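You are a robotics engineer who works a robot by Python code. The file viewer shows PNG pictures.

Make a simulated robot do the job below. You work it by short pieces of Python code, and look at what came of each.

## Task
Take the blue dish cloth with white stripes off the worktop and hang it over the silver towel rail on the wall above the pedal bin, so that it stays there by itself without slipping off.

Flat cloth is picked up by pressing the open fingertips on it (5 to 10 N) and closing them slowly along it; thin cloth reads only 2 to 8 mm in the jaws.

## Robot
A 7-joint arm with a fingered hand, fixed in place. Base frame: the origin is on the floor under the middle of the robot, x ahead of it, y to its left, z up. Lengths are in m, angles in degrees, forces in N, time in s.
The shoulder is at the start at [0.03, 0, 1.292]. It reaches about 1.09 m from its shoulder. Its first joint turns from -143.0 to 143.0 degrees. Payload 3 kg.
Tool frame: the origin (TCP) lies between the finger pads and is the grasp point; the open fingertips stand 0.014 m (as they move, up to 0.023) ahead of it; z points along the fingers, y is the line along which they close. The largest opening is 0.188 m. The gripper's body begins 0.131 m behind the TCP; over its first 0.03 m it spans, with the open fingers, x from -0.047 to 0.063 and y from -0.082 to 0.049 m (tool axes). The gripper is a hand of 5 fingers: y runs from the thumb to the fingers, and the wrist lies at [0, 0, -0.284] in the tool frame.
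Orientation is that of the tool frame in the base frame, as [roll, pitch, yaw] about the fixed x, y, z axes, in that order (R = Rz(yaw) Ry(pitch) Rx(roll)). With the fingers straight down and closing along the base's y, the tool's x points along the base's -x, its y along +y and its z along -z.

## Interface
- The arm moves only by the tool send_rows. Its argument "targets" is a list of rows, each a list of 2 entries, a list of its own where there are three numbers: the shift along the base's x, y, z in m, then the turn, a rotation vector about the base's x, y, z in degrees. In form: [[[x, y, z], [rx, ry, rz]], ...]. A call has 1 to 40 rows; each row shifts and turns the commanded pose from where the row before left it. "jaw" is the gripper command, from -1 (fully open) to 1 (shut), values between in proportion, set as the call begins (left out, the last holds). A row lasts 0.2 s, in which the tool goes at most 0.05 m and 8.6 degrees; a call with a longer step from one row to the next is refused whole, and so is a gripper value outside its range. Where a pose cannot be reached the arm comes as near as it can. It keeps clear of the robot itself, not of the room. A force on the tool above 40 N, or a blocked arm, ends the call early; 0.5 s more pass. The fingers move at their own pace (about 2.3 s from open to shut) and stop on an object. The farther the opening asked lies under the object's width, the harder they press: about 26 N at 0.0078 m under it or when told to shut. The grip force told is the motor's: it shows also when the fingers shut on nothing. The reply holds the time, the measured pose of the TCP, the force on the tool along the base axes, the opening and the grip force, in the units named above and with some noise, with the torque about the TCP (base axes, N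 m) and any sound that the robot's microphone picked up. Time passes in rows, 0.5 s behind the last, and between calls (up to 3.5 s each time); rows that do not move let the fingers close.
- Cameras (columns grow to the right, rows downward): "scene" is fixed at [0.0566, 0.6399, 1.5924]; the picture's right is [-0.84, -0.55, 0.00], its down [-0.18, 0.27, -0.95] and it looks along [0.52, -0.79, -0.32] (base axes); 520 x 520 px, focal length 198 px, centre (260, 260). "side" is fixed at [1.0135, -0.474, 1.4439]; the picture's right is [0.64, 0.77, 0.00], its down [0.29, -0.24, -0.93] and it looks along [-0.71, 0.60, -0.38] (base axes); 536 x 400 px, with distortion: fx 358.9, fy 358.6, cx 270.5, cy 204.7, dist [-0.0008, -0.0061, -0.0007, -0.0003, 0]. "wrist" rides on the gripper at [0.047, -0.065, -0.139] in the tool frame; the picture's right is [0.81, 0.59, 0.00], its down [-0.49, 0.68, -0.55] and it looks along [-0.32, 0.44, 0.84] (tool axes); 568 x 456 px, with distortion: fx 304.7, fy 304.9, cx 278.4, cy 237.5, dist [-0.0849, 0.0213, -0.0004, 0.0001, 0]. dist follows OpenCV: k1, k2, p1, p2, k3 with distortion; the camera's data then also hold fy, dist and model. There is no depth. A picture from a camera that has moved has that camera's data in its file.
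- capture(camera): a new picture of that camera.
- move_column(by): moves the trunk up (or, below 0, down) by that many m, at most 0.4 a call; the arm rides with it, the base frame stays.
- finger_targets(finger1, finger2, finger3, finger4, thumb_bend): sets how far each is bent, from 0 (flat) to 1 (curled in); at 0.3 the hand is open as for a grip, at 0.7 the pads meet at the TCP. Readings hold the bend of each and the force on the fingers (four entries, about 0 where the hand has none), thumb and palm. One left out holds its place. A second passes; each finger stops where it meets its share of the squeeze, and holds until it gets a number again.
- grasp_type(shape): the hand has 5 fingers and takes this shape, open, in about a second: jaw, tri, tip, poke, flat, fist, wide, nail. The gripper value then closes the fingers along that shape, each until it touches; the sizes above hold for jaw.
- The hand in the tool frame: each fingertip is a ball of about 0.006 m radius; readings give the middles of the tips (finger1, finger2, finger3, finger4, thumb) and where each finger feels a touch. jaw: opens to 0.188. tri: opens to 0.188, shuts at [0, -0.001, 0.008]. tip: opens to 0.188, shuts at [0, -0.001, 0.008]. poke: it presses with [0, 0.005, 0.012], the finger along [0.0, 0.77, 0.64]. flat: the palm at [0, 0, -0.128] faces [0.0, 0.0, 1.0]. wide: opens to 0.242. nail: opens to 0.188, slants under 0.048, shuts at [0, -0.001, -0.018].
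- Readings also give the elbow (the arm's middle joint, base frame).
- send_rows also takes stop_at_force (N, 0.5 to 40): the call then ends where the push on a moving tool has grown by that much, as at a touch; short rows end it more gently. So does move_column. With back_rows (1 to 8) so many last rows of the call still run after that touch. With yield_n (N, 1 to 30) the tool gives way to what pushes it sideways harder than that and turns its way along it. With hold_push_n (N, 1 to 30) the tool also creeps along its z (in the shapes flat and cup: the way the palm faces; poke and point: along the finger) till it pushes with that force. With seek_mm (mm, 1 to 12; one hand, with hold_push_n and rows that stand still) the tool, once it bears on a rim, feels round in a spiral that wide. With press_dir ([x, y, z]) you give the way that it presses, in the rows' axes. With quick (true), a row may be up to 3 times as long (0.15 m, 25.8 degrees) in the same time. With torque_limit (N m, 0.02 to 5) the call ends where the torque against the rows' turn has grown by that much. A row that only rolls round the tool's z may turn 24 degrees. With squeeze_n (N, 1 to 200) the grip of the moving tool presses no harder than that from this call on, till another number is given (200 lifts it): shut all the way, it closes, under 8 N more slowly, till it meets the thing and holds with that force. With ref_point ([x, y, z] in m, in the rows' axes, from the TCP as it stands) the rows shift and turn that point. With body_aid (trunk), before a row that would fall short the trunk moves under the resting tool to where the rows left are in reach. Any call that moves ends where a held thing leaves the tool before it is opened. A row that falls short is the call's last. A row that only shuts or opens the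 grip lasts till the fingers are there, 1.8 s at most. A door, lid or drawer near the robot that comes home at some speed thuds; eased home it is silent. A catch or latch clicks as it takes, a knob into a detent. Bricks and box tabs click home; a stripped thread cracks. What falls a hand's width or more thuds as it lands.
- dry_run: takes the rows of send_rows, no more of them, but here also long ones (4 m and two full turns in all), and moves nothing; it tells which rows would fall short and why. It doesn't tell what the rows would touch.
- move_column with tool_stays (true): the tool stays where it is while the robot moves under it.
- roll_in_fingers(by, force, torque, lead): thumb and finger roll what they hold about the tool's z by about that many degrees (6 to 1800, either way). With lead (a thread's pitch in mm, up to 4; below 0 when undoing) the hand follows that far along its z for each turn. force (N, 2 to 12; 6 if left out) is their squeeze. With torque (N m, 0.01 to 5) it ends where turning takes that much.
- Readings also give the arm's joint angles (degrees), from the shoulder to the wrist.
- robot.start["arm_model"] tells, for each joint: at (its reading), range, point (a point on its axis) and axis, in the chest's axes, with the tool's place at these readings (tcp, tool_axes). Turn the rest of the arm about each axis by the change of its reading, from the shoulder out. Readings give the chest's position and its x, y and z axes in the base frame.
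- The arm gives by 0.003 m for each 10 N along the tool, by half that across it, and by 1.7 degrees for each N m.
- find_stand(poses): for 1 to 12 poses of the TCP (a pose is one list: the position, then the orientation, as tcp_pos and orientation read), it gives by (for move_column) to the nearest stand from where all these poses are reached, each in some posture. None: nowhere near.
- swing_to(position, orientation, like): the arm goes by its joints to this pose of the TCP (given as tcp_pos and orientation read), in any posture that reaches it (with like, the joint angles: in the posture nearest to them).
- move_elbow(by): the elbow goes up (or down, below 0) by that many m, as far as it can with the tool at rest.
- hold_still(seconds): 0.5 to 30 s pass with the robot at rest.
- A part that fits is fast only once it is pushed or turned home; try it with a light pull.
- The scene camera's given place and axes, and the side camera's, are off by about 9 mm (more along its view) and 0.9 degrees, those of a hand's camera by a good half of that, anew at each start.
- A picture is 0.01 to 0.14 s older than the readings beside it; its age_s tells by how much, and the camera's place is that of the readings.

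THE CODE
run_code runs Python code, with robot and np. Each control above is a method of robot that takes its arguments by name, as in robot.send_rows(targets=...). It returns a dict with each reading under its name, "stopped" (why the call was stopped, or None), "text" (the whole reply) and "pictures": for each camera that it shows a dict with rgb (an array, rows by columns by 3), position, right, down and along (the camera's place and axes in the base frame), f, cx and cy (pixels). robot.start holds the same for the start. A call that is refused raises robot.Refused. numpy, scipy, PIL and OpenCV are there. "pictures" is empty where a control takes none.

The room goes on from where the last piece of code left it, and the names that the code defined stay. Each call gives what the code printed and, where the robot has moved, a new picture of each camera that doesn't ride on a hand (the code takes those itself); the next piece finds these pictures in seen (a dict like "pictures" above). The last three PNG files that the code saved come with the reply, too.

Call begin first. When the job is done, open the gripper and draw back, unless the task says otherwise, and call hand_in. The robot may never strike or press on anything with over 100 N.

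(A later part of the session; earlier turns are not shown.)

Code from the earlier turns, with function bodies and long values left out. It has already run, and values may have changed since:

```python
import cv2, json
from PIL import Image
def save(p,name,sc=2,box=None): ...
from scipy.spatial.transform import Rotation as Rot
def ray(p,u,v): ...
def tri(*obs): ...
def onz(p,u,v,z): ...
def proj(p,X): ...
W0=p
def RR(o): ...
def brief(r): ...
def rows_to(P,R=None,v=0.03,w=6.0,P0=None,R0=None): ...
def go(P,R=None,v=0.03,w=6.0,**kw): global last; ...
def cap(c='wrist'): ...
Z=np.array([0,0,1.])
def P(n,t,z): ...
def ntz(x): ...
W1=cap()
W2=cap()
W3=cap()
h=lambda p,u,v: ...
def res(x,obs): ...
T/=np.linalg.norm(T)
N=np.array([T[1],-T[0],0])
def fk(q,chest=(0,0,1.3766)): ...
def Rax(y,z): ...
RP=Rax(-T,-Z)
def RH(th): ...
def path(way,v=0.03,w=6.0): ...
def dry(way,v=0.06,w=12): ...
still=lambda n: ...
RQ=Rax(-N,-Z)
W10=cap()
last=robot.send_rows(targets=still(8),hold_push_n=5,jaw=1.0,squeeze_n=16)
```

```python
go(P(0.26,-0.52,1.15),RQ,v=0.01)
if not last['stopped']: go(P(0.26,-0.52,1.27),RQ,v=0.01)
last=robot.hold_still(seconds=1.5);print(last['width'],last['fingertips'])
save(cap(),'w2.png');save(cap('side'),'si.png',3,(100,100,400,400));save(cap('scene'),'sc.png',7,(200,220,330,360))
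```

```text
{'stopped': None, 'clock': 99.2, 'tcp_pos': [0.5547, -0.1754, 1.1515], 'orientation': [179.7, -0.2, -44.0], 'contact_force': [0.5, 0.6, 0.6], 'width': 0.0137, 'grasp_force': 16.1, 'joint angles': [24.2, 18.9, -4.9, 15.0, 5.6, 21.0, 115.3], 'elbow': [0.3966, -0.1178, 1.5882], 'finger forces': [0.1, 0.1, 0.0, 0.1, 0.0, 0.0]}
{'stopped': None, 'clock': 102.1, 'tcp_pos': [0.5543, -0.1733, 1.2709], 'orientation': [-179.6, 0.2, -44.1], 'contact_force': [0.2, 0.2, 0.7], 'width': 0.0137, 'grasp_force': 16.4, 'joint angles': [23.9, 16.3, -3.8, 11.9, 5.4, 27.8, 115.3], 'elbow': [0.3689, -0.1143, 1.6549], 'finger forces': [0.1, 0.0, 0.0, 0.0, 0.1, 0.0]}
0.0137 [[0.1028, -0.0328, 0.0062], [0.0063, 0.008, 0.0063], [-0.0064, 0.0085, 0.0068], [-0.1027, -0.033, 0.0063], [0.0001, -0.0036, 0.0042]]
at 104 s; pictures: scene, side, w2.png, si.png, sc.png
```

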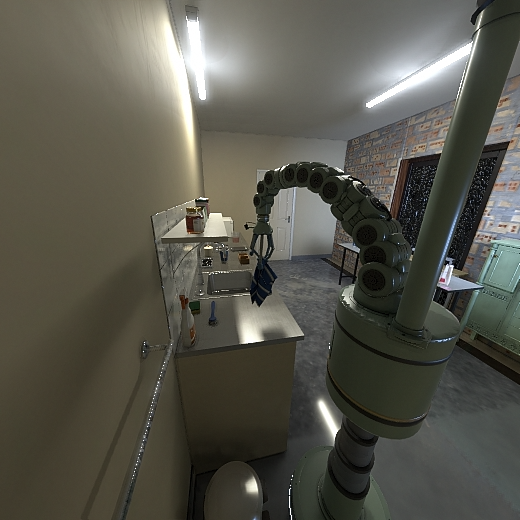

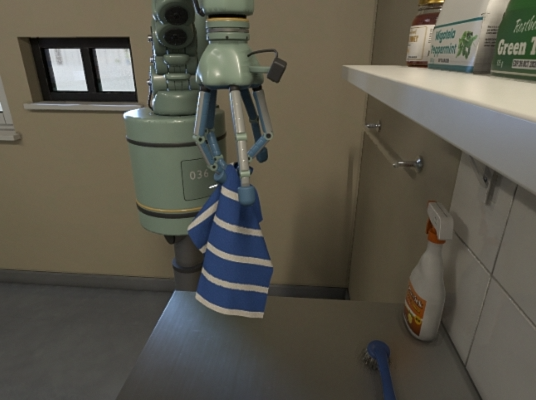

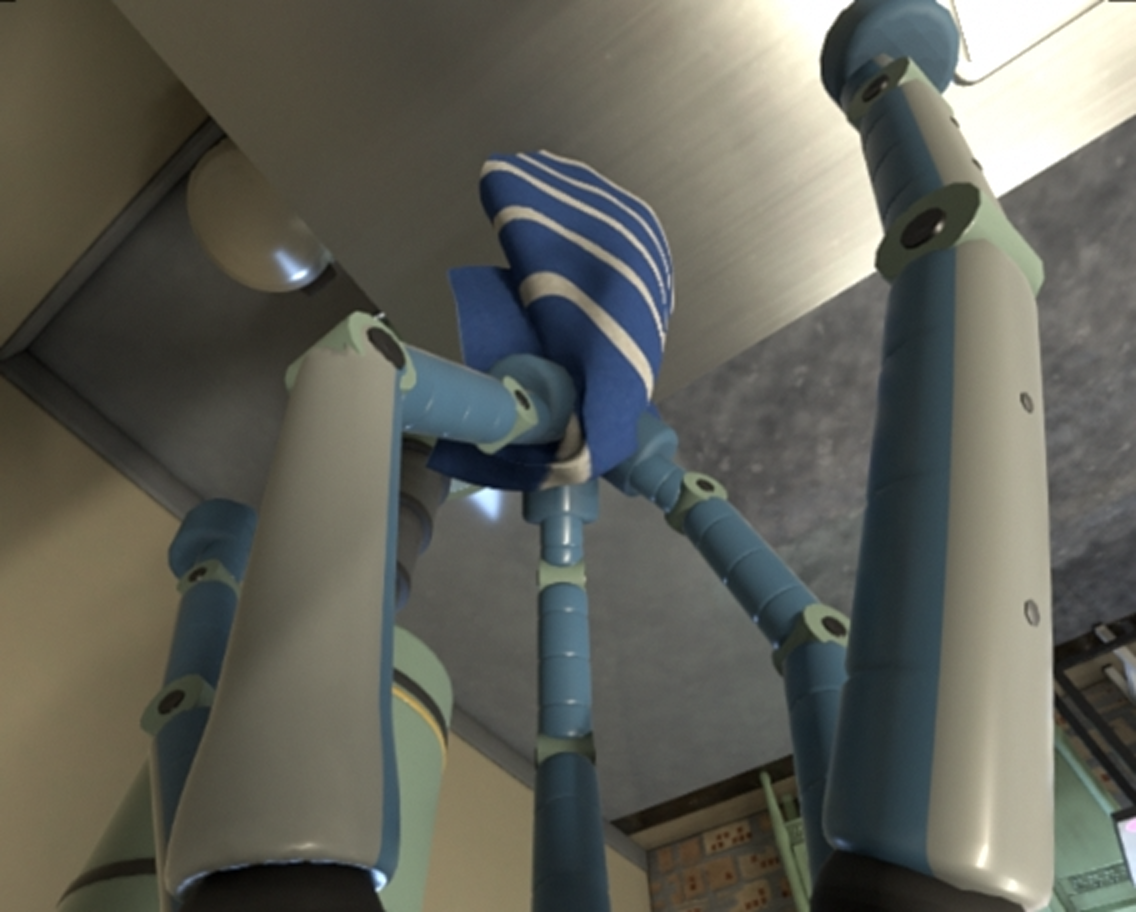

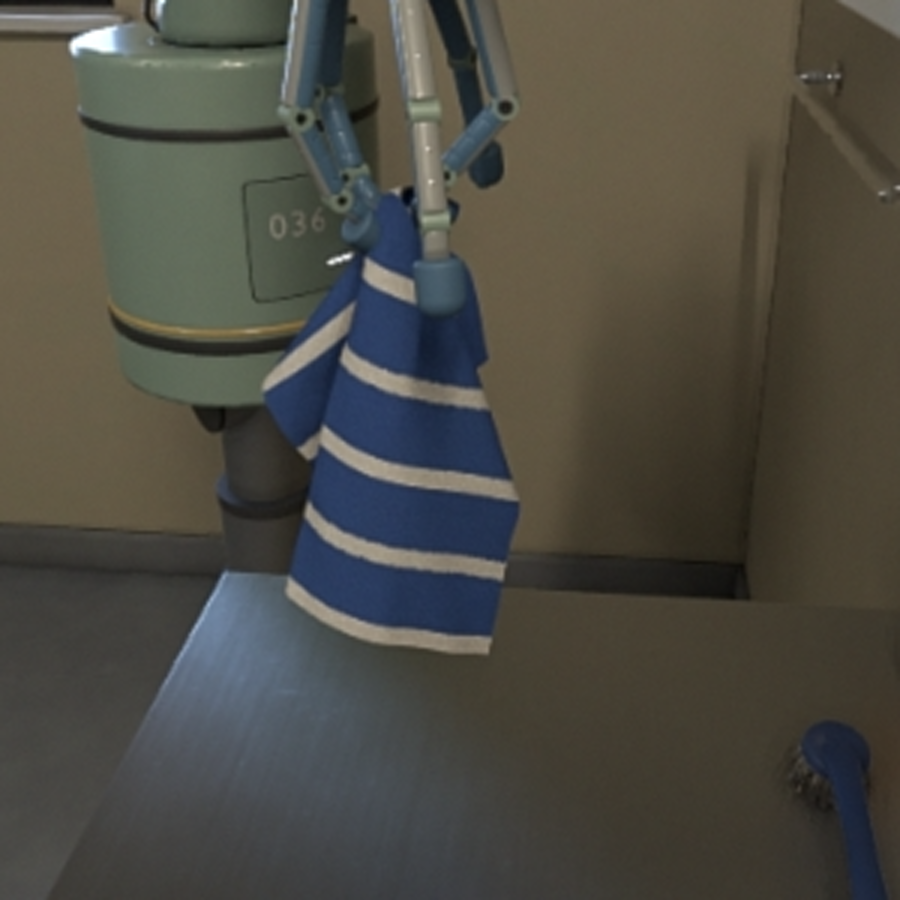

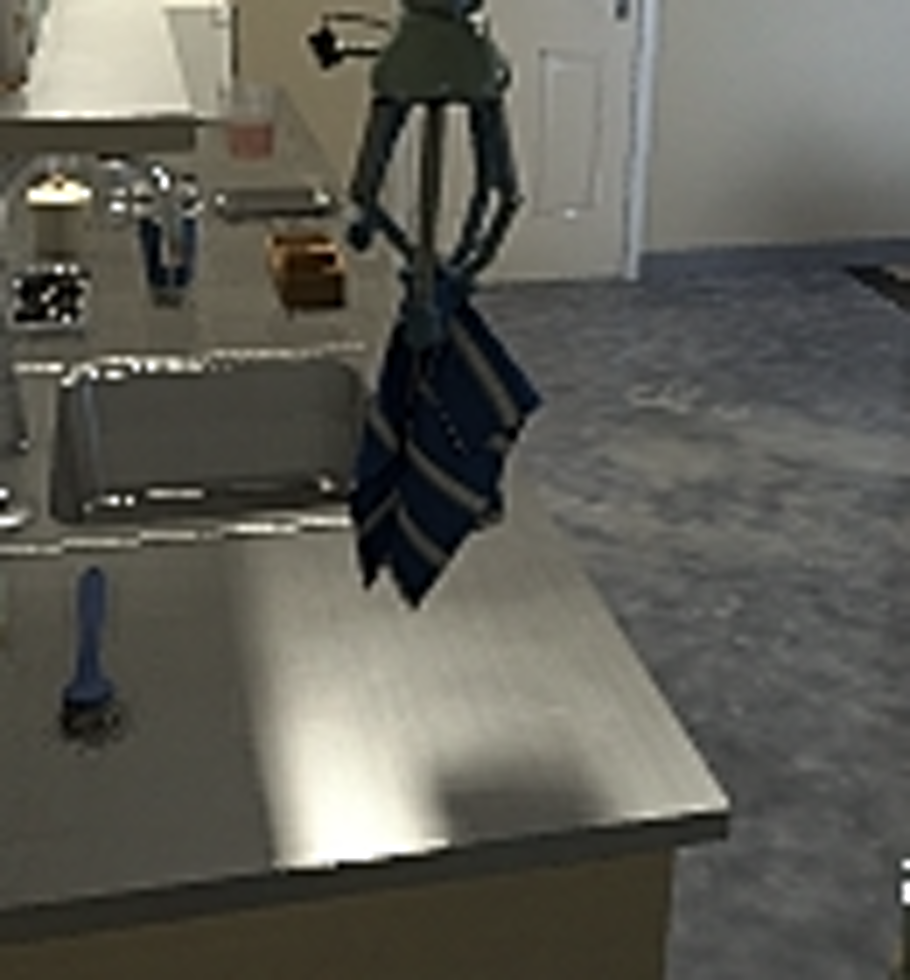

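```python
views=[]
def snap():
    global last
    last=robot.hold_still(seconds=1.0)
    views.append((cap('side'),cap('scene'),np.array(last['tcp_pos']),RR(last['orientation'])))
snap()
for k in range(1,7):
    go(P(0.26,-0.52,1.29),Rot.from_rotvec([0,0,30*k],degrees=True)*RQ,w=4,v=0.005)
    if last['stopped']:break
    snap()
ims=[cv2.resize(v[0]['rgb'][120:350,160:310],None,fx=2.4,fy=2.4,interpolation=cv2.INTER_CUBIC) for v in views]
while len(ims)<8: ims.append(ims[0]*0)
Image.fromarray(np.vstack([np.hstack(ims[:4]),np.hstack(ims[4:])])).save('m.png')
save(cap(),'w.png')
```

```text
{'stopped': None, 'clock': 107.1, 'tcp_pos': [0.5543, -0.1736, 1.2901], 'orientation': [-179.9, -0.6, -13.9], 'contact_force': [-0.4, 0.8, -0.4], 'width': 0.0135, 'grasp_force': 15.5, 'joint angles': [23.4, 15.9, -3.5, 11.4, 4.7, 28.6, 85.4], 'elbow': [0.363, -0.1151, 1.6652], 'finger forces': [0.1, 0.0, 0.0, 0.0, 0.1, 0.1]}
{'stopped': None, 'clock': 110.3, 'tcp_pos': [0.5535, -0.1748, 1.2893], 'orientation': [179.7, 0.1, 16.2], 'contact_force': [0.6, 0.3, 0.7], 'width': 0.0131, 'grasp_force': 16.5, 'joint angles': [23.0, 16.1, -3.4, 11.2, 4.1, 28.9, 55.5], 'elbow': [0.3664, -0.1083, 1.6655], 'finger forces': [0.1, 0.0, 0.0, 0.0, 0.1, 0.0]}
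{'stopped': None, 'clock': 113.3, 'tcp_pos': [0.5539, -0.1764, 1.2884], 'orientation': [180.0, -0.1, 46.0], 'contact_force': [-0.1, 0.7, 0.5], 'width': 0.0111, 'grasp_force': 16.1, 'joint angles': [22.8, 16.2, -2.9, 11.0, 4.0, 29.0, 25.4], 'elbow': [0.3657, -0.1149, 1.664], 'finger forces': [0.0, 0.0, 0.0, 0.1, 0.0, 0.1]}
{'stopped': None, 'clock': 116.3, 'tcp_pos': [0.5553, -0.174, 1.2906], 'orientation': [-180.0, -0.1, 75.7], 'contact_force': [0.7, -0.6, -1.3], 'width': 0.011, 'grasp_force': 16.4, 'joint angles': [22.4, 16.2, -2.8, 10.9, 3.7, 29.2, -4.2], 'elbow': [0.3666, -0.1129, 1.6635], 'finger forces': [0.1, 0.0, 0.0, 0.0, 0.0, 0.0]}
{'stopped': None, 'clock': 119.4, 'tcp_pos': [0.5561, -0.1735, 1.2902], 'orientation': [-179.9, 0.1, 106.2], 'contact_force': [-0.4, -0.8, 0.6], 'width': 0.0109, 'grasp_force': 15.8, 'joint angles': [22.1, 16.2, -2.7, 11.0, 3.5, 29.1, -34.4], 'elbow': [0.3685, -0.1112, 1.6636], 'finger forces': [0.0, 0.0, 0.0, 0.0, 0.1, 0.0]}
{'stopped': None, 'clock': 122.4, 'tcp_pos': [0.554, -0.1737, 1.2909], 'orientation': [179.9, 0.2, 136.3], 'contact_force': [-0.2, 0.1, -0.1], 'width': 0.011, 'grasp_force': 16.0, 'joint angles': [21.8, 16.0, -2.3, 11.2, 3.1, 29.0, -64.8], 'elbow': [0.3608, -0.1113, 1.6653], 'finger forces': [0.1, 0.0, 0.0, 0.0, 0.1, 0.1]}
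at 124 s; pictures: scene, side, m.png, w.png
```

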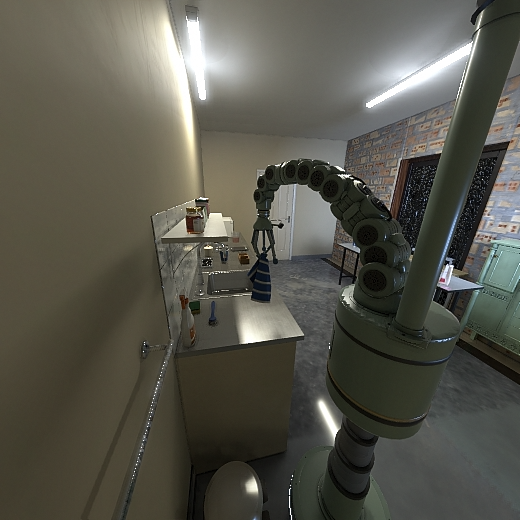

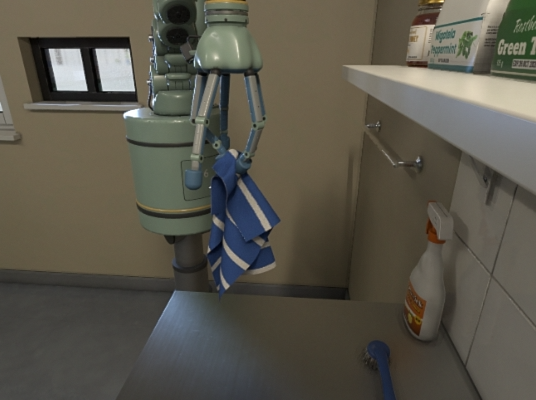

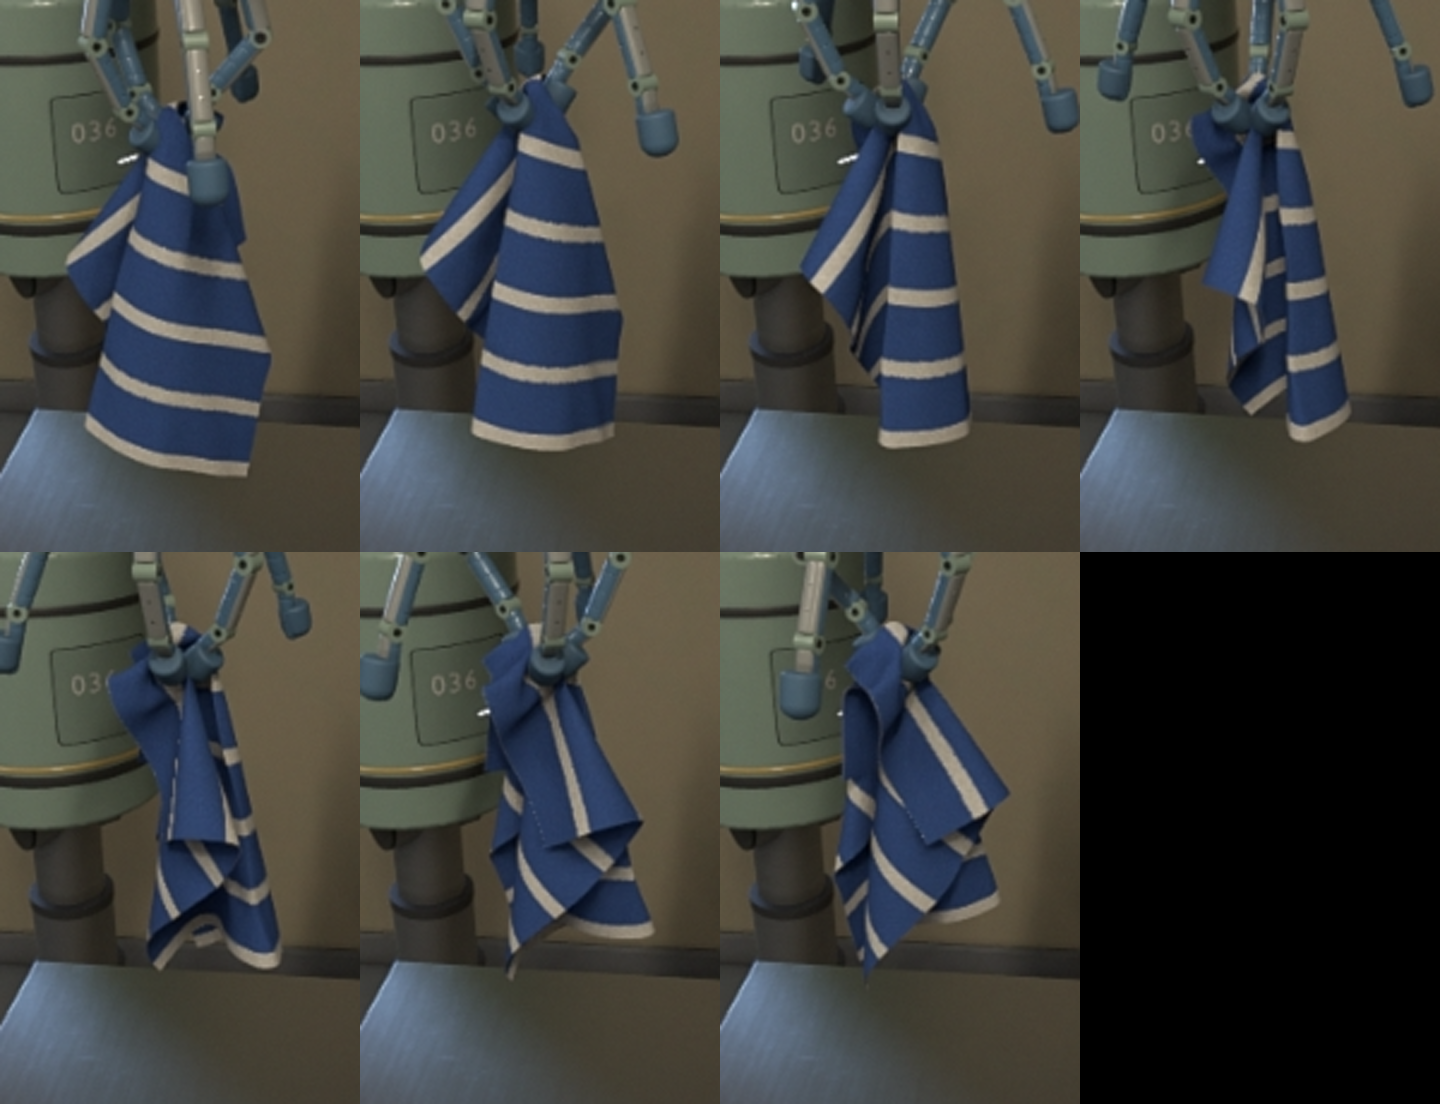

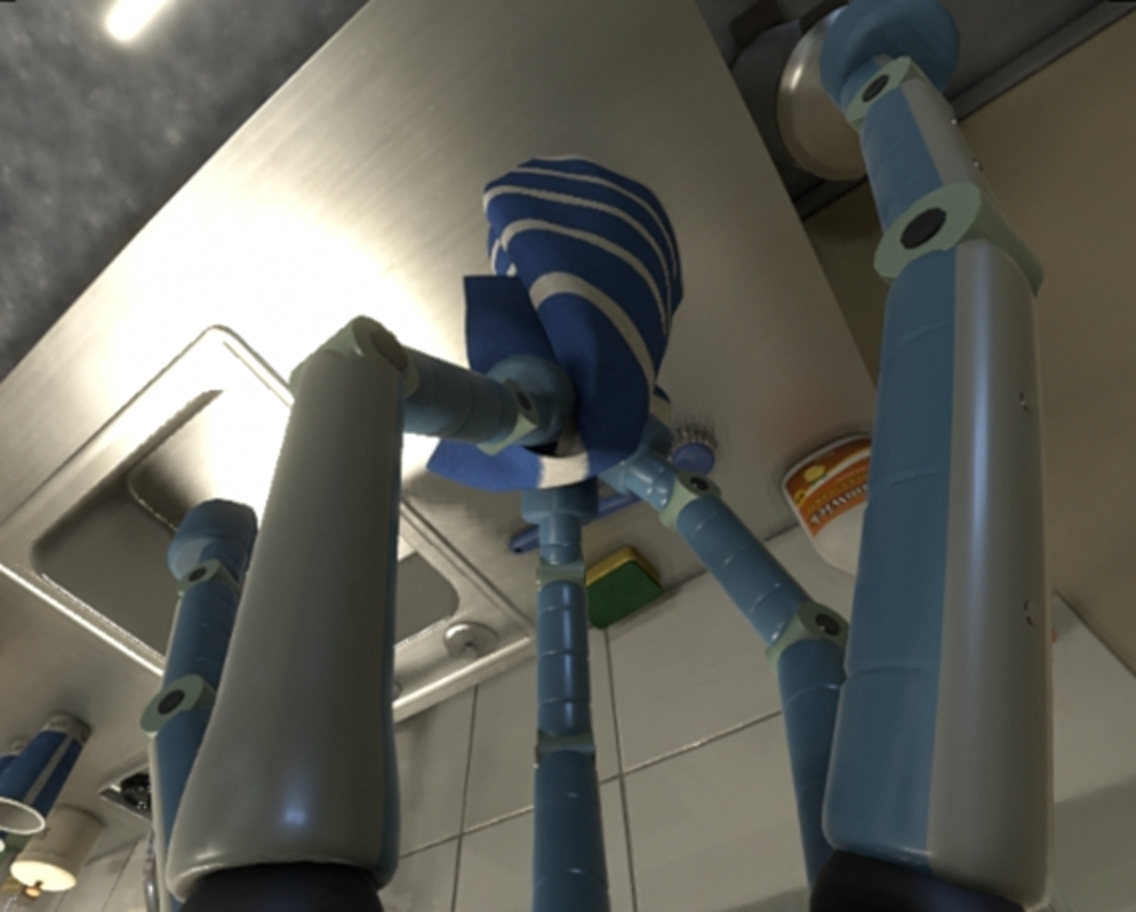

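```python
from scipy import ndimage as ndi
def mask(p):
    im=p['rgb'].astype(int);R_,G_,B_=im[...,0],im[...,1],im[...,2]
    blue=(B_>R_+12)&(B_>G_+8)
    white=(R_>135)&(G_>125)&(B_>105)&(R_>B_)
    m=np.zeros(blue.shape,bool);m[140:325,180:290]=(blue|white)[140:325,180:290]
    # drop the worktop's bluish glare
    sat=(B_-R_)/(B_+1.)
    m&=(sat>0.42)|white|(np.arange(400)[:,None]<288)
    m=ndi.binary_closing(m,iterations=2);m=ndi.binary_fill_holes(m)
    l,n=ndi.label(m);k=np.argmax(np.bincount(l.ravel())[1:])+1
    return ndi.binary_dilation(l==k,iterations=1)
ms=[mask(v[0]) for v in views]
# side camera offset from the pinch's known place
for v in views: print(proj(v[0],v[2]+[0,0,-0.008]))
g=np.arange(-0.12,0.121,0.004);dz=np.array([0.06,0.10,0.14,0.18,0.21,0.24,0.26,0.28,0.30,0.32])
Image.fromarray(np.hstack([cv2.resize((v[0]['rgb']*(0.4+0.6*m[...,None]))[120:350,160:310].astype(np.uint8),None,fx=1.5,fy=1.5) for v,m in zip(views,ms)])).save('m.png')
```

```text
[[229.7174 181.321 ]]
[[229.0583 169.8768]]
[[228.2615 170.3137]]
[[227.4523 171.0303]]
[[229.1489 169.6859]]
[[229.8846 169.8619]]
[[228.868  169.1749]]
at 124 s; pictures: m.png
```

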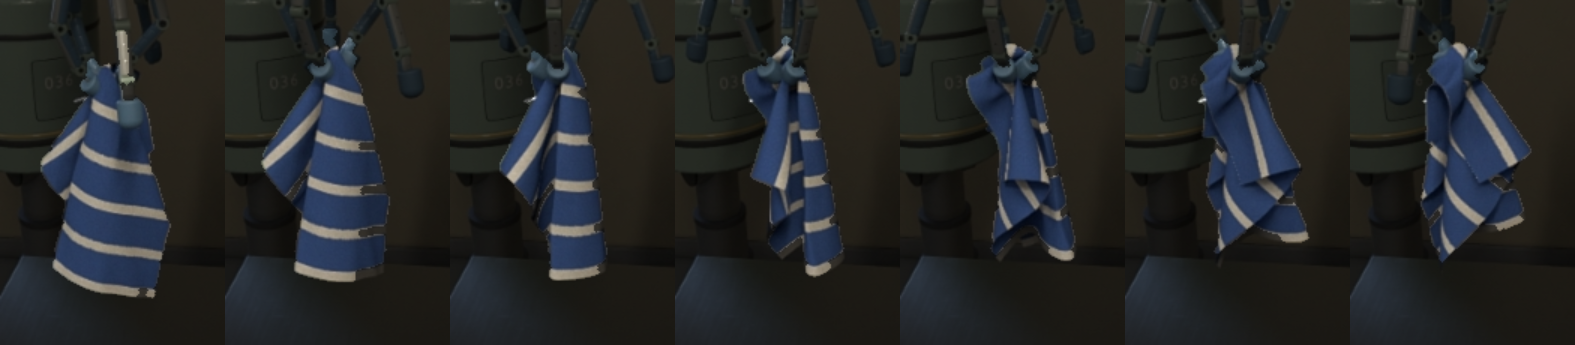

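```python
tiles=[]
gx,gy=np.meshgrid(g,g)
for d in dz:
    Xt=np.stack([gx.ravel(),gy.ravel(),np.full(gx.size,d)],1);cnt=np.zeros(len(Xt))
    for v,m in zip(views,ms):
        m2=ndi.binary_dilation(ndi.binary_closing(m,np.ones((9,1))),iterations=1)
        uv=proj(v[0],v[3].apply(Xt)+v[2])+[3.5,-3]
        u=np.clip(np.round(uv[:,0]).astype(int),0,535);w_=np.clip(np.round(uv[:,1]).astype(int),0,399)
        cnt+=m2[w_,u]
    c=cnt.reshape(gx.shape);im=np.where(c==7,255,np.where(c==6,110,20)).astype(np.uint8)
    ok=cnt==7
    if ok.any(): print(d,'x',Xt[ok,0].min().round(3),Xt[ok,0].max().round(3),'y',Xt[ok,1].min().round(3),Xt[ok,1].max().round(3))
    im=cv2.resize(im,None,fx=4,fy=4,interpolation=cv2.INTER_NEAREST);im=np.dstack([im]*3)
    cv2.drawMarker(im,(122,122),(255,0,0));cv2.putText(im,str(d),(5,15),0,0.5,(0,255,0));im[:,-1]=128;im[-1]=128;tiles.append(im)
Image.fromarray(np.vstack([np.hstack(tiles[:5]),np.hstack(tiles[5:])])).save('m.png')
```

```text
0.06 x -0.028 0.04 y -0.036 0.056
0.1 x -0.028 0.044 y -0.04 0.076
0.14 x -0.02 0.052 y -0.048 0.056
0.18 x -0.024 0.056 y -0.056 0.064
0.21 x -0.028 0.064 y -0.048 0.064
0.24 x -0.016 0.016 y -0.048 -0.028
at 124 s; pictures: m.png
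```

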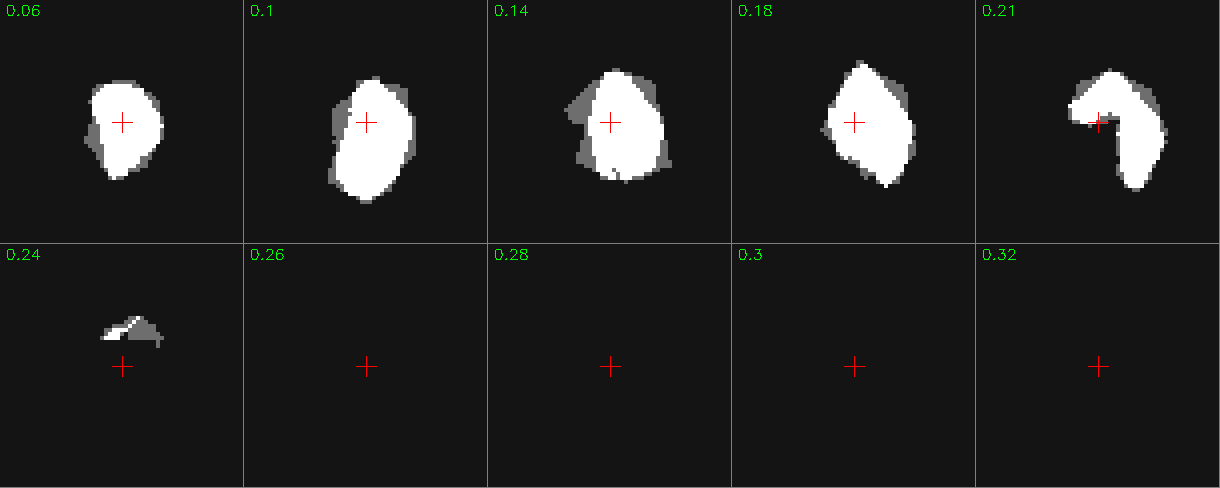

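```python
def circ(c,r): 
    a=np.linspace(0,2*np.pi,40);return np.array([P(c[0],c[1]+r*np.cos(u),c[2]+r*np.sin(u)) for u in a])
def ov(p,box,sc,curves):
    im=cv2.resize(p['rgb'][box[1]:box[3],box[0]:box[2]],None,fx=sc,fy=sc,interpolation=cv2.INTER_CUBIC).copy()
    im=np.clip(im*1.5,0,255).astype(np.uint8)
    for cv_,col in curves:
        uv=(proj(p,cv_)-[box[0],box[1]]+.5)*sc-.5
        cv2.polylines(im,[np.round(uv).astype(np.int32)],False,col,1)
    return im
cur=[(circ((0.698,-0.098,1.173),0.024),(255,0,0)),(np.array([P(0.626,t_,1.173) for t_ in np.linspace(-0.116,0.49,30)]),(0,255,0))]
Image.fromarray(np.hstack([ov(W0,(200,220,280,310),6,cur),ov(W1,(180,270,260,360),6,cur),ov(W3,(0,270,80,360),6,cur)])).save('m.png')
for nm,p_,pts in[('W1',W1,[(395,262),(630,300),(870,340)]),('W2',W2,[(310,259),(560,294),(825,336)]),('W0',W0,[(405,224),(640,262),(880,302)])]:
    print(nm,[ntz(onz(*h(p_,*q),0.08)) for q in pts])
```

```text
W1 [array([ 0.6934, -0.3713,  0.08  ]), array([0.7055, 0.179 , 0.08  ]), array([0.7104, 0.7898, 0.08  ])]
W2 [array([ 0.7061, -0.376 ,  0.08  ]), array([0.7111, 0.1809, 0.08  ]), array([0.7156, 0.8116, 0.08  ])]
W0 [array([ 0.7026, -0.3736,  0.08  ]), array([0.7134, 0.1597, 0.08  ]), array([0.7152, 0.7516, 0.08  ])]
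at 124 s; pictures: m.png
```

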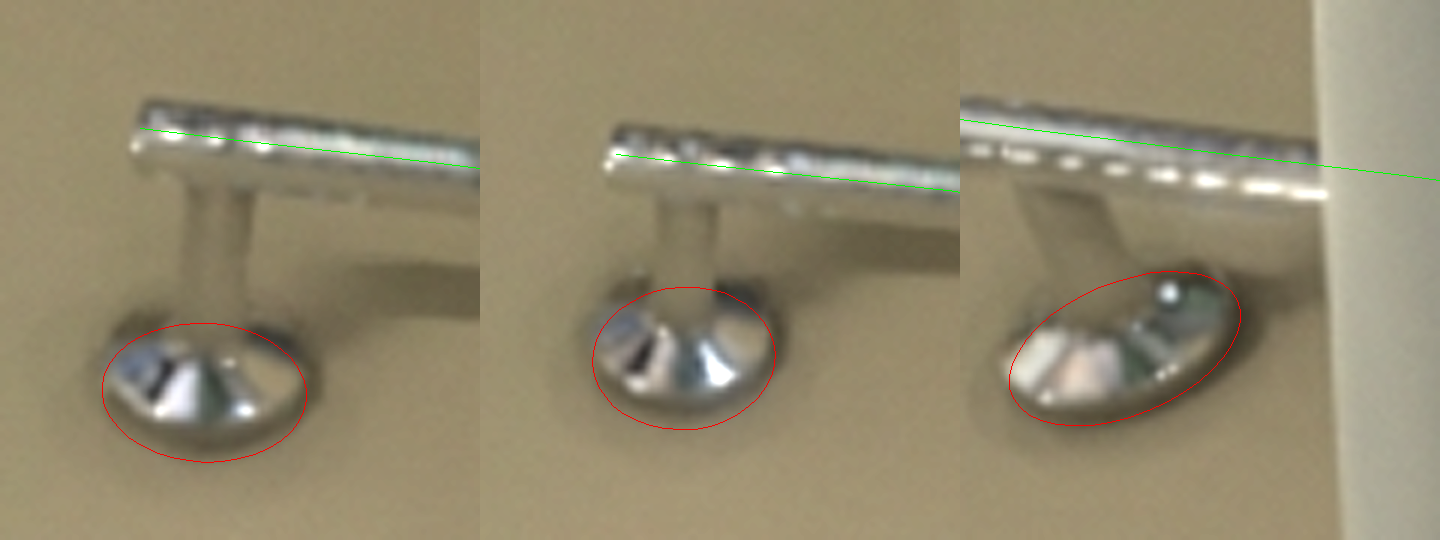

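```python
RT=Rot.from_rotvec([0,0,-18],degrees=True)*RP
go(P(0.26,-0.52,1.20),RT,w=6,v=0.01)
last=robot.finger_targets(finger1=0.45,finger4=0.45);print(last['text'])
save(cap(),'w.png');save(cap('side'),'si.png',3,(100,100,400,400))
```

```text
{'stopped': None, 'clock': 127.7, 'tcp_pos': [0.5532, -0.1741, 1.1994], 'orientation': [-179.5, 0.1, 28.0], 'contact_force': [-0.5, 0.5, -0.5], 'width': 0.0109, 'grasp_force': 15.9, 'joint angles': [22.9, 17.7, -3.3, 14.0, 4.5, 23.7, 42.9], 'elbow': [0.3863, -0.1179, 1.618], 'finger forces': [0.1, 0.0, 0.0, 0.0, 0.1, 0.0]}
clock: 128.9
tcp_pos: [0.5532, -0.174, 1.1997]
orientation: [-179.5, 0.0, 28.1]
contact_force: [-0.5, 0.5, -0.2]
mean force: [0.12, -0.17, -0.02]
moment: [0.03, -0.01, 0.02]
width: 0.0767
grasp_force: 0.0
shape: fingers
bend: [0.33, 0.69, 0.69, 0.33, 0.69]
finger forces: [0.1, 0.1, 0.0, 0.1, 0.1, 0.0]
fingertips: [[0.0885, -0.0298, 0.0094], [0.0047, 0.0067, 0.0063], [-0.0047, 0.0079, 0.0069], [-0.0886, -0.0291, 0.0086], [-0.0002, -0.0038, 0.004]]
joint angles: [22.9, 17.6, -3.3, 14.1, 4.5, 23.7, 42.8]
elbow: [0.3863, -0.1179, 1.618]
trunk travel left (down, up): [-0.399, 0.091]
chest position: [0.0009, -0.0, 1.3758]
chest axes: [[1.0, 0.0, 0.0], [0.0, 1.0, 0.0], [0.0, 0.0, 1.0]]
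stops so far: 1
at 130 s; pictures: scene, side, w.png, si.png
```

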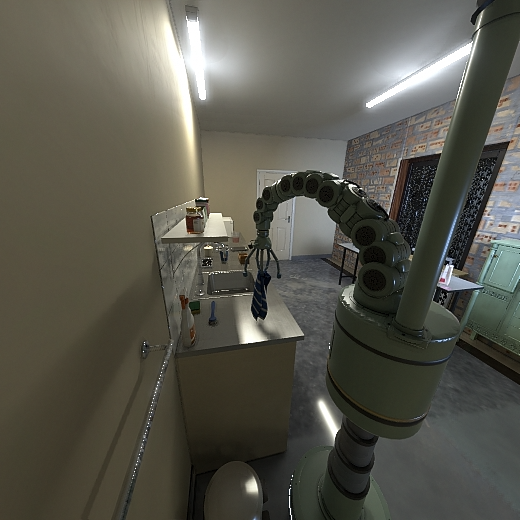

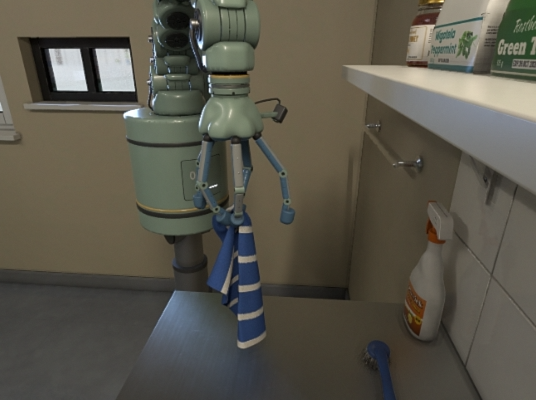

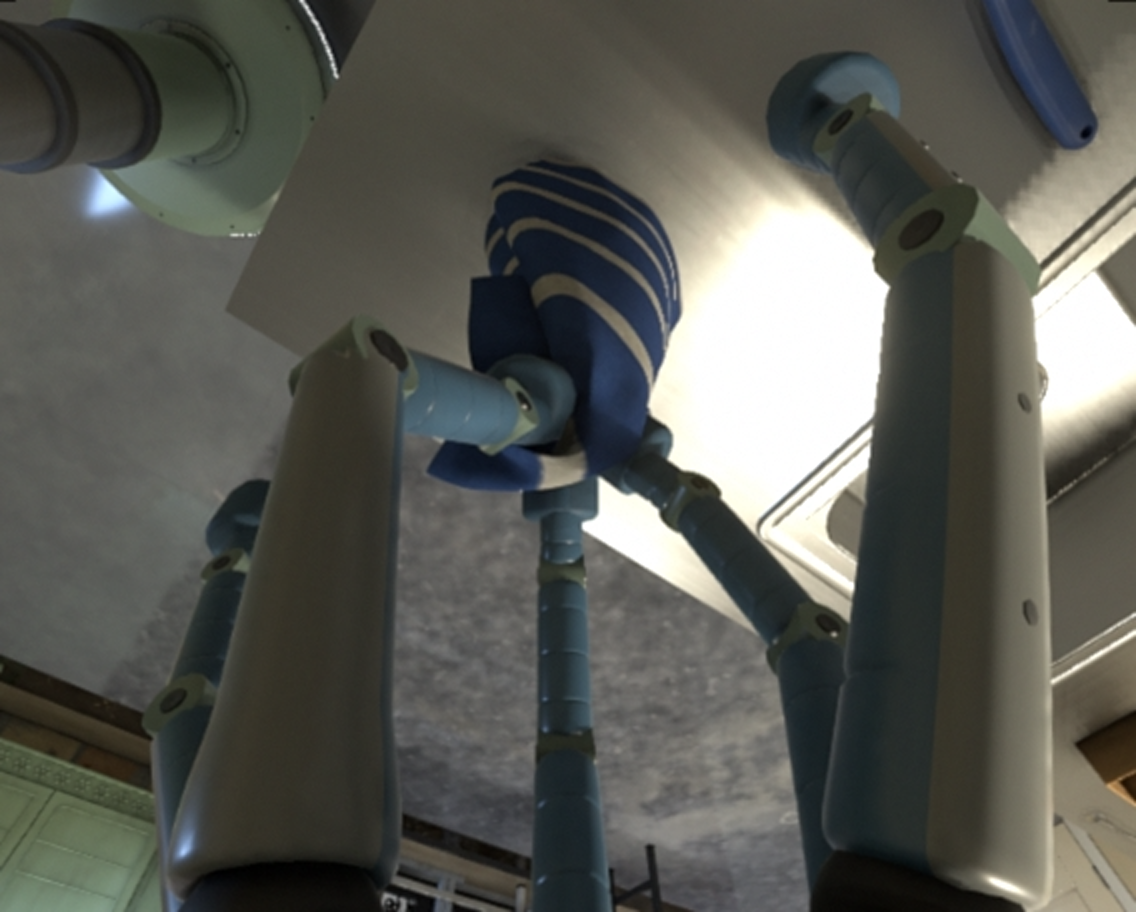

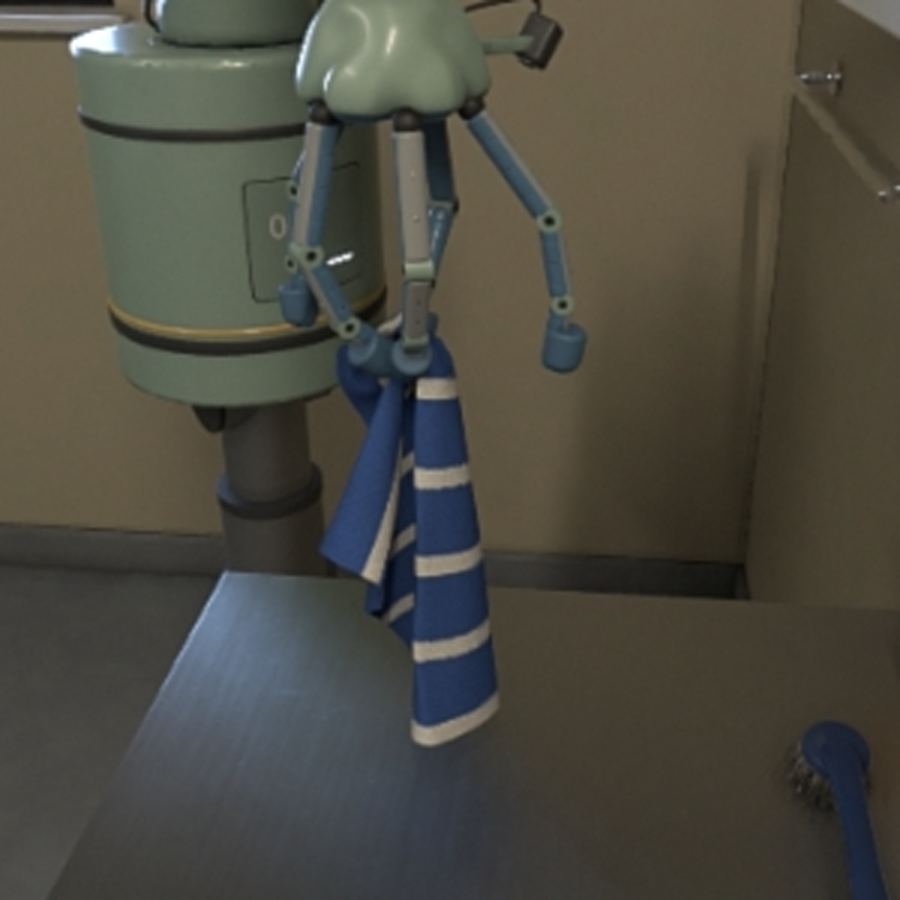

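```python
for i in range(3):
    last=robot.finger_targets(finger1=0.66,finger4=0.66);print(last['bend'],last['width'],last['grasp_force'],last['fingertips'])
    if min(last['bend'][0],last['bend'][3])>0.62:break
last=robot.hold_still(seconds=0.5);print(last['text'])
save(cap(),'w.png');save(cap('side'),'si.png',3,(100,100,400,400))
```

```text
[0.58, 0.69, 0.69, 0.58, 0.69] 0.0187 0.0 [[0.0317, -0.0105, 0.0097], [0.0047, 0.0067, 0.0063], [-0.0047, 0.0079, 0.0069], [-0.0329, -0.0111, 0.0096], [-0.0002, -0.0038, 0.004]]
[0.65, 0.69, 0.69, 0.65, 0.69] 0.0024 0.0 [[0.0168, -0.0052, 0.009], [0.0047, 0.0067, 0.0063], [-0.0047, 0.0079, 0.0069], [-0.0159, -0.0054, 0.0083], [-0.0002, -0.0038, 0.004]]
clock: 136.0
tcp_pos: [0.5532, -0.174, 1.1997]
orientation: [-179.5, 0.0, 28.1]
contact_force: [-0.5, 0.4, -0.4]
mean force: [0.0, 0.05, -0.48]
moment: [-0.02, 0.03, 0.01]
width: 0.0024
grasp_force: 0.2
shape: fingers
bend: [0.65, 0.69, 0.69, 0.65, 0.69]
finger forces: [0.0, 0.0, 0.1, 0.0, 0.1, 0.1]
fingertips: [[0.0168, -0.0052, 0.009], [0.0047, 0.0067, 0.0063], [-0.0047, 0.0079, 0.0069], [-0.0159, -0.0054, 0.0083], [-0.0002, -0.0038, 0.004]]
joint angles: [22.9, 17.6, -3.3, 14.1, 4.5, 23.7, 42.8]
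elbow: [0.3863, -0.1179, 1.618]
trunk travel left (down, up): [-0.399, 0.091]
chest position: [0.0009, -0.0, 1.3758]
chest axes: [[1.0, 0.0, 0.0], [0.0, 1.0, 0.0], [0.0, 0.0, 1.0]]
stops so far: 1
at 137 s; pictures: scene, side, w.png, si.png
```

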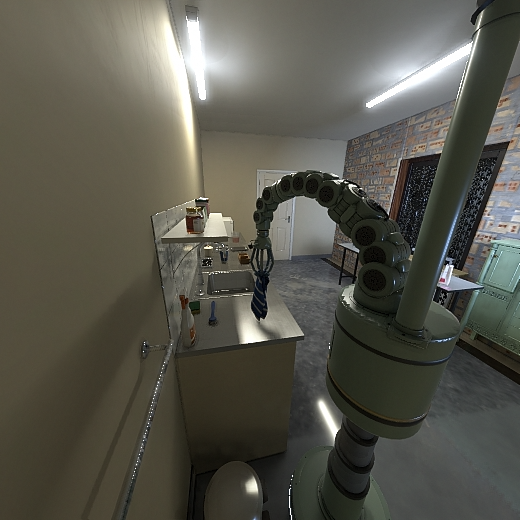

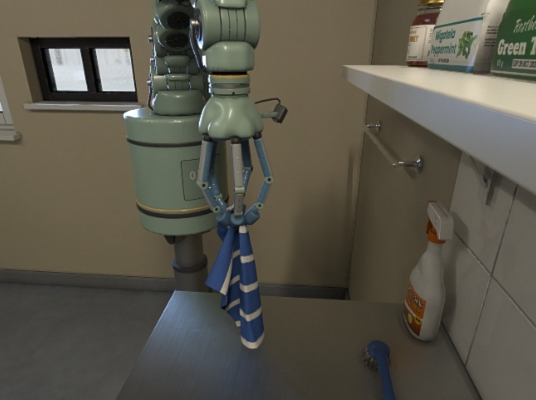

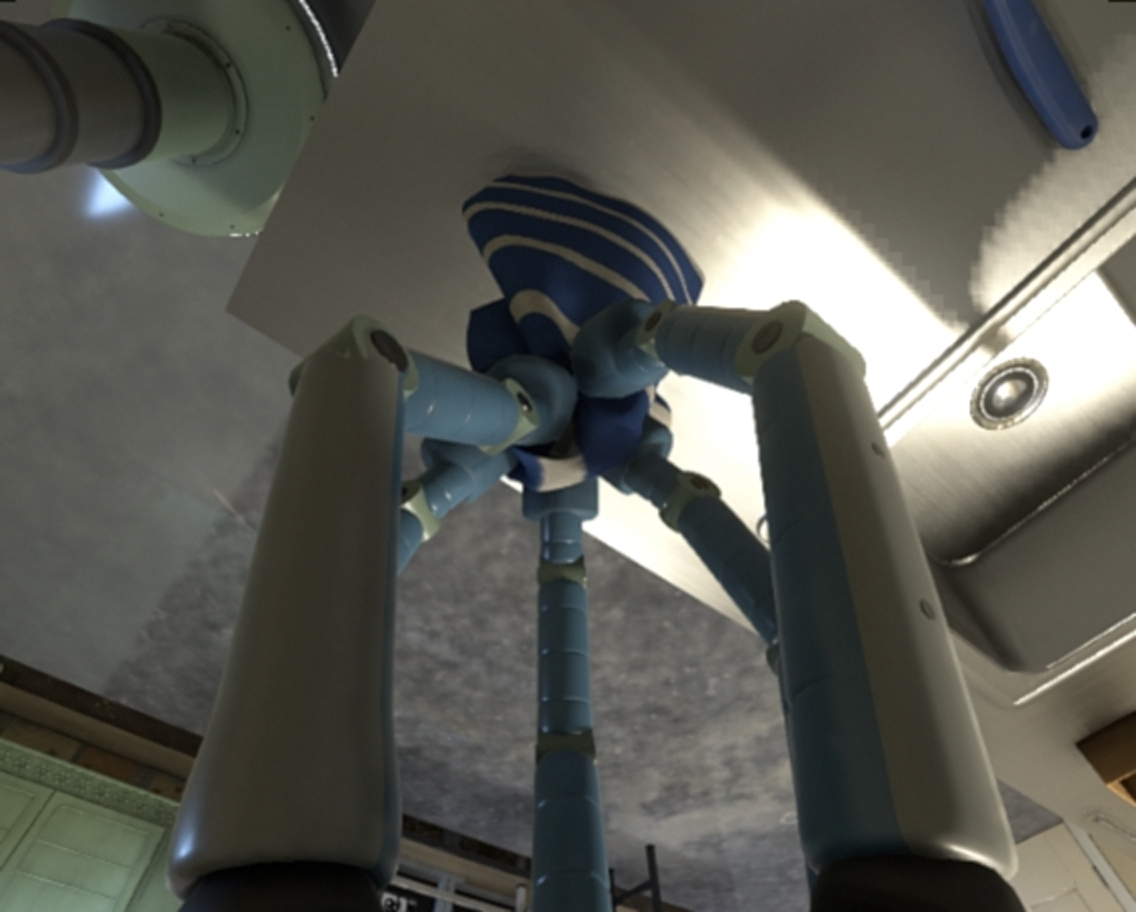

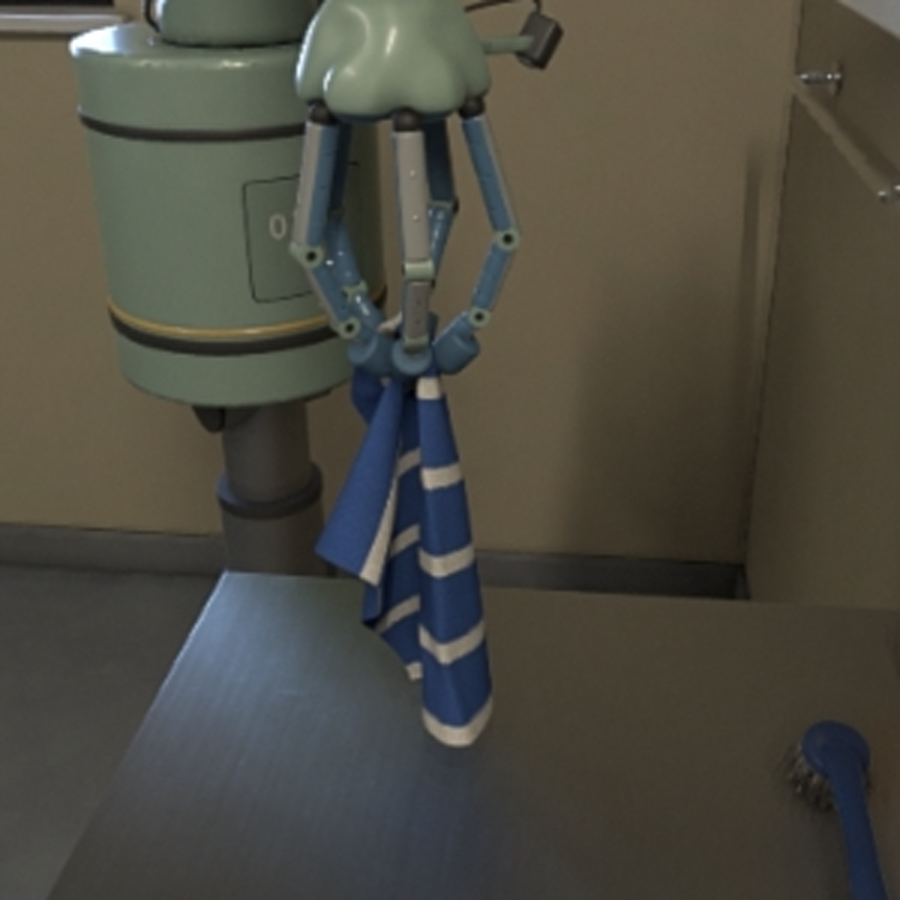

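```python
def tilt(th,R=None): return Rot.from_rotvec(-T*th,degrees=True)*(RT if R is None else R)
way=[(P(0.26,-0.45,1.32),RT),(P(0.33,-0.22,1.42),RT),(P(0.45,0.02,1.49),tilt(15)),(P(0.55,0.10,1.49),tilt(35))]
dry(way+[(P(0.66,0.10,1.49),tilt(35)),(P(0.66,0.10,1.28),tilt(35)),(P(0.56,0.10,1.25),tilt(35)),(P(0.56,0.10,1.13),tilt(35))],v=0.06)
dry(way+[(P(0.66,0.10,1.49),tilt(35)),(P(0.66,0.10,1.28),tilt(35)),(P(0.56,0.10,1.25),tilt(10)),(P(0.55,0.10,1.10),tilt(10))],v=0.06)
```

```text
27 would fall short: row 25, 26, 27 (row 25: the arm would meet the robot's body; short by 0.03 m and 0.0 degrees; another posture of the arm reaches the last pose; with body_aid the robot looks for a place from which the rows are in reach)
fingertips at the last pose, as now bent (base frame): [[0.331, 0.484, 1.133], [0.327, 0.469, 1.126], [0.319, 0.465, 1.121], [0.306, 0.473, 1.115], [0.317, 0.476, 1.127]]
28 every row is in reach
fingertips at the last pose, as now bent (base frame): [[0.324, 0.476, 1.095], [0.319, 0.46, 1.094], [0.31, 0.455, 1.093], [0.295, 0.461, 1.09], [0.309, 0.467, 1.096]]
at 138 s; pictures: scene, side
```

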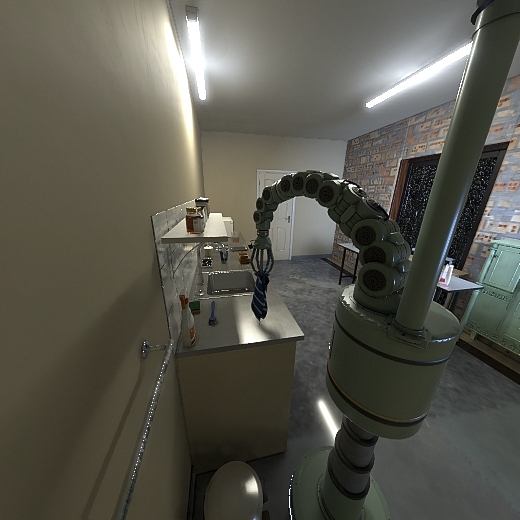

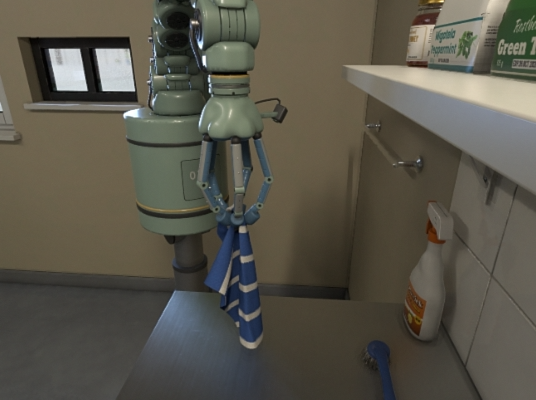

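```python
rows=path(way,v=0.025,w=3);print(len(rows));print(robot.dry_run(targets=rows)['text'])
last=robot.send_rows(targets=rows);brief(last)
last=robot.hold_still(seconds=1.0);print(last['fingertips'],ntz(last['tcp_pos']))
def look(w=True):
    global sc_,si_,wr_
    sc_=cap('scene');si_=cap('side');wr_=cap()
    a=np.clip(sc_['rgb'][200:520,40:300]*1.6,0,255).astype(np.uint8)
    Image.fromarray(cv2.resize(a,None,fx=3.2,fy=3.2,interpolation=cv2.INTER_CUBIC)).save('sc.png')
    save(si_,'si.png',4.5,(290,30,450,250))
    if w: save(wr_,'w.png')
look()
```

```text
36
every row is in reach
fingertips at the last pose, as now bent (base frame): [[0.324, 0.477, 1.493], [0.32, 0.462, 1.486], [0.312, 0.458, 1.481], [0.299, 0.465, 1.475], [0.31, 0.468, 1.487]]
{'stopped': None, 'clock': 146.3, 'tcp_pos': [0.3091, 0.4633, 1.4891], 'orientation': [-168.1, -33.0, 24.3], 'contact_force': [0.6, 0.3, -0.4], 'width': 0.0016, 'grasp_force': 0.0, 'joint angles': [-58.6, 2.4, -6.0, 21.3, 2.1, 18.0, 124.9], 'elbow': [0.0762, 0.1635, 1.7847], 'finger forces': [0.1, 0.1, 0.0, 0.0, 0.0, 0.0]}
[[0.0155, -0.0046, 0.0083], [0.0047, 0.0067, 0.0063], [-0.0047, 0.0079, 0.0069], [-0.0159, -0.0054, 0.0083], [-0.0002, -0.0038, 0.004]] [0.548  0.0998 1.4891]
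at 147 s; pictures: scene, side, sc.png, si.png, w.png
```

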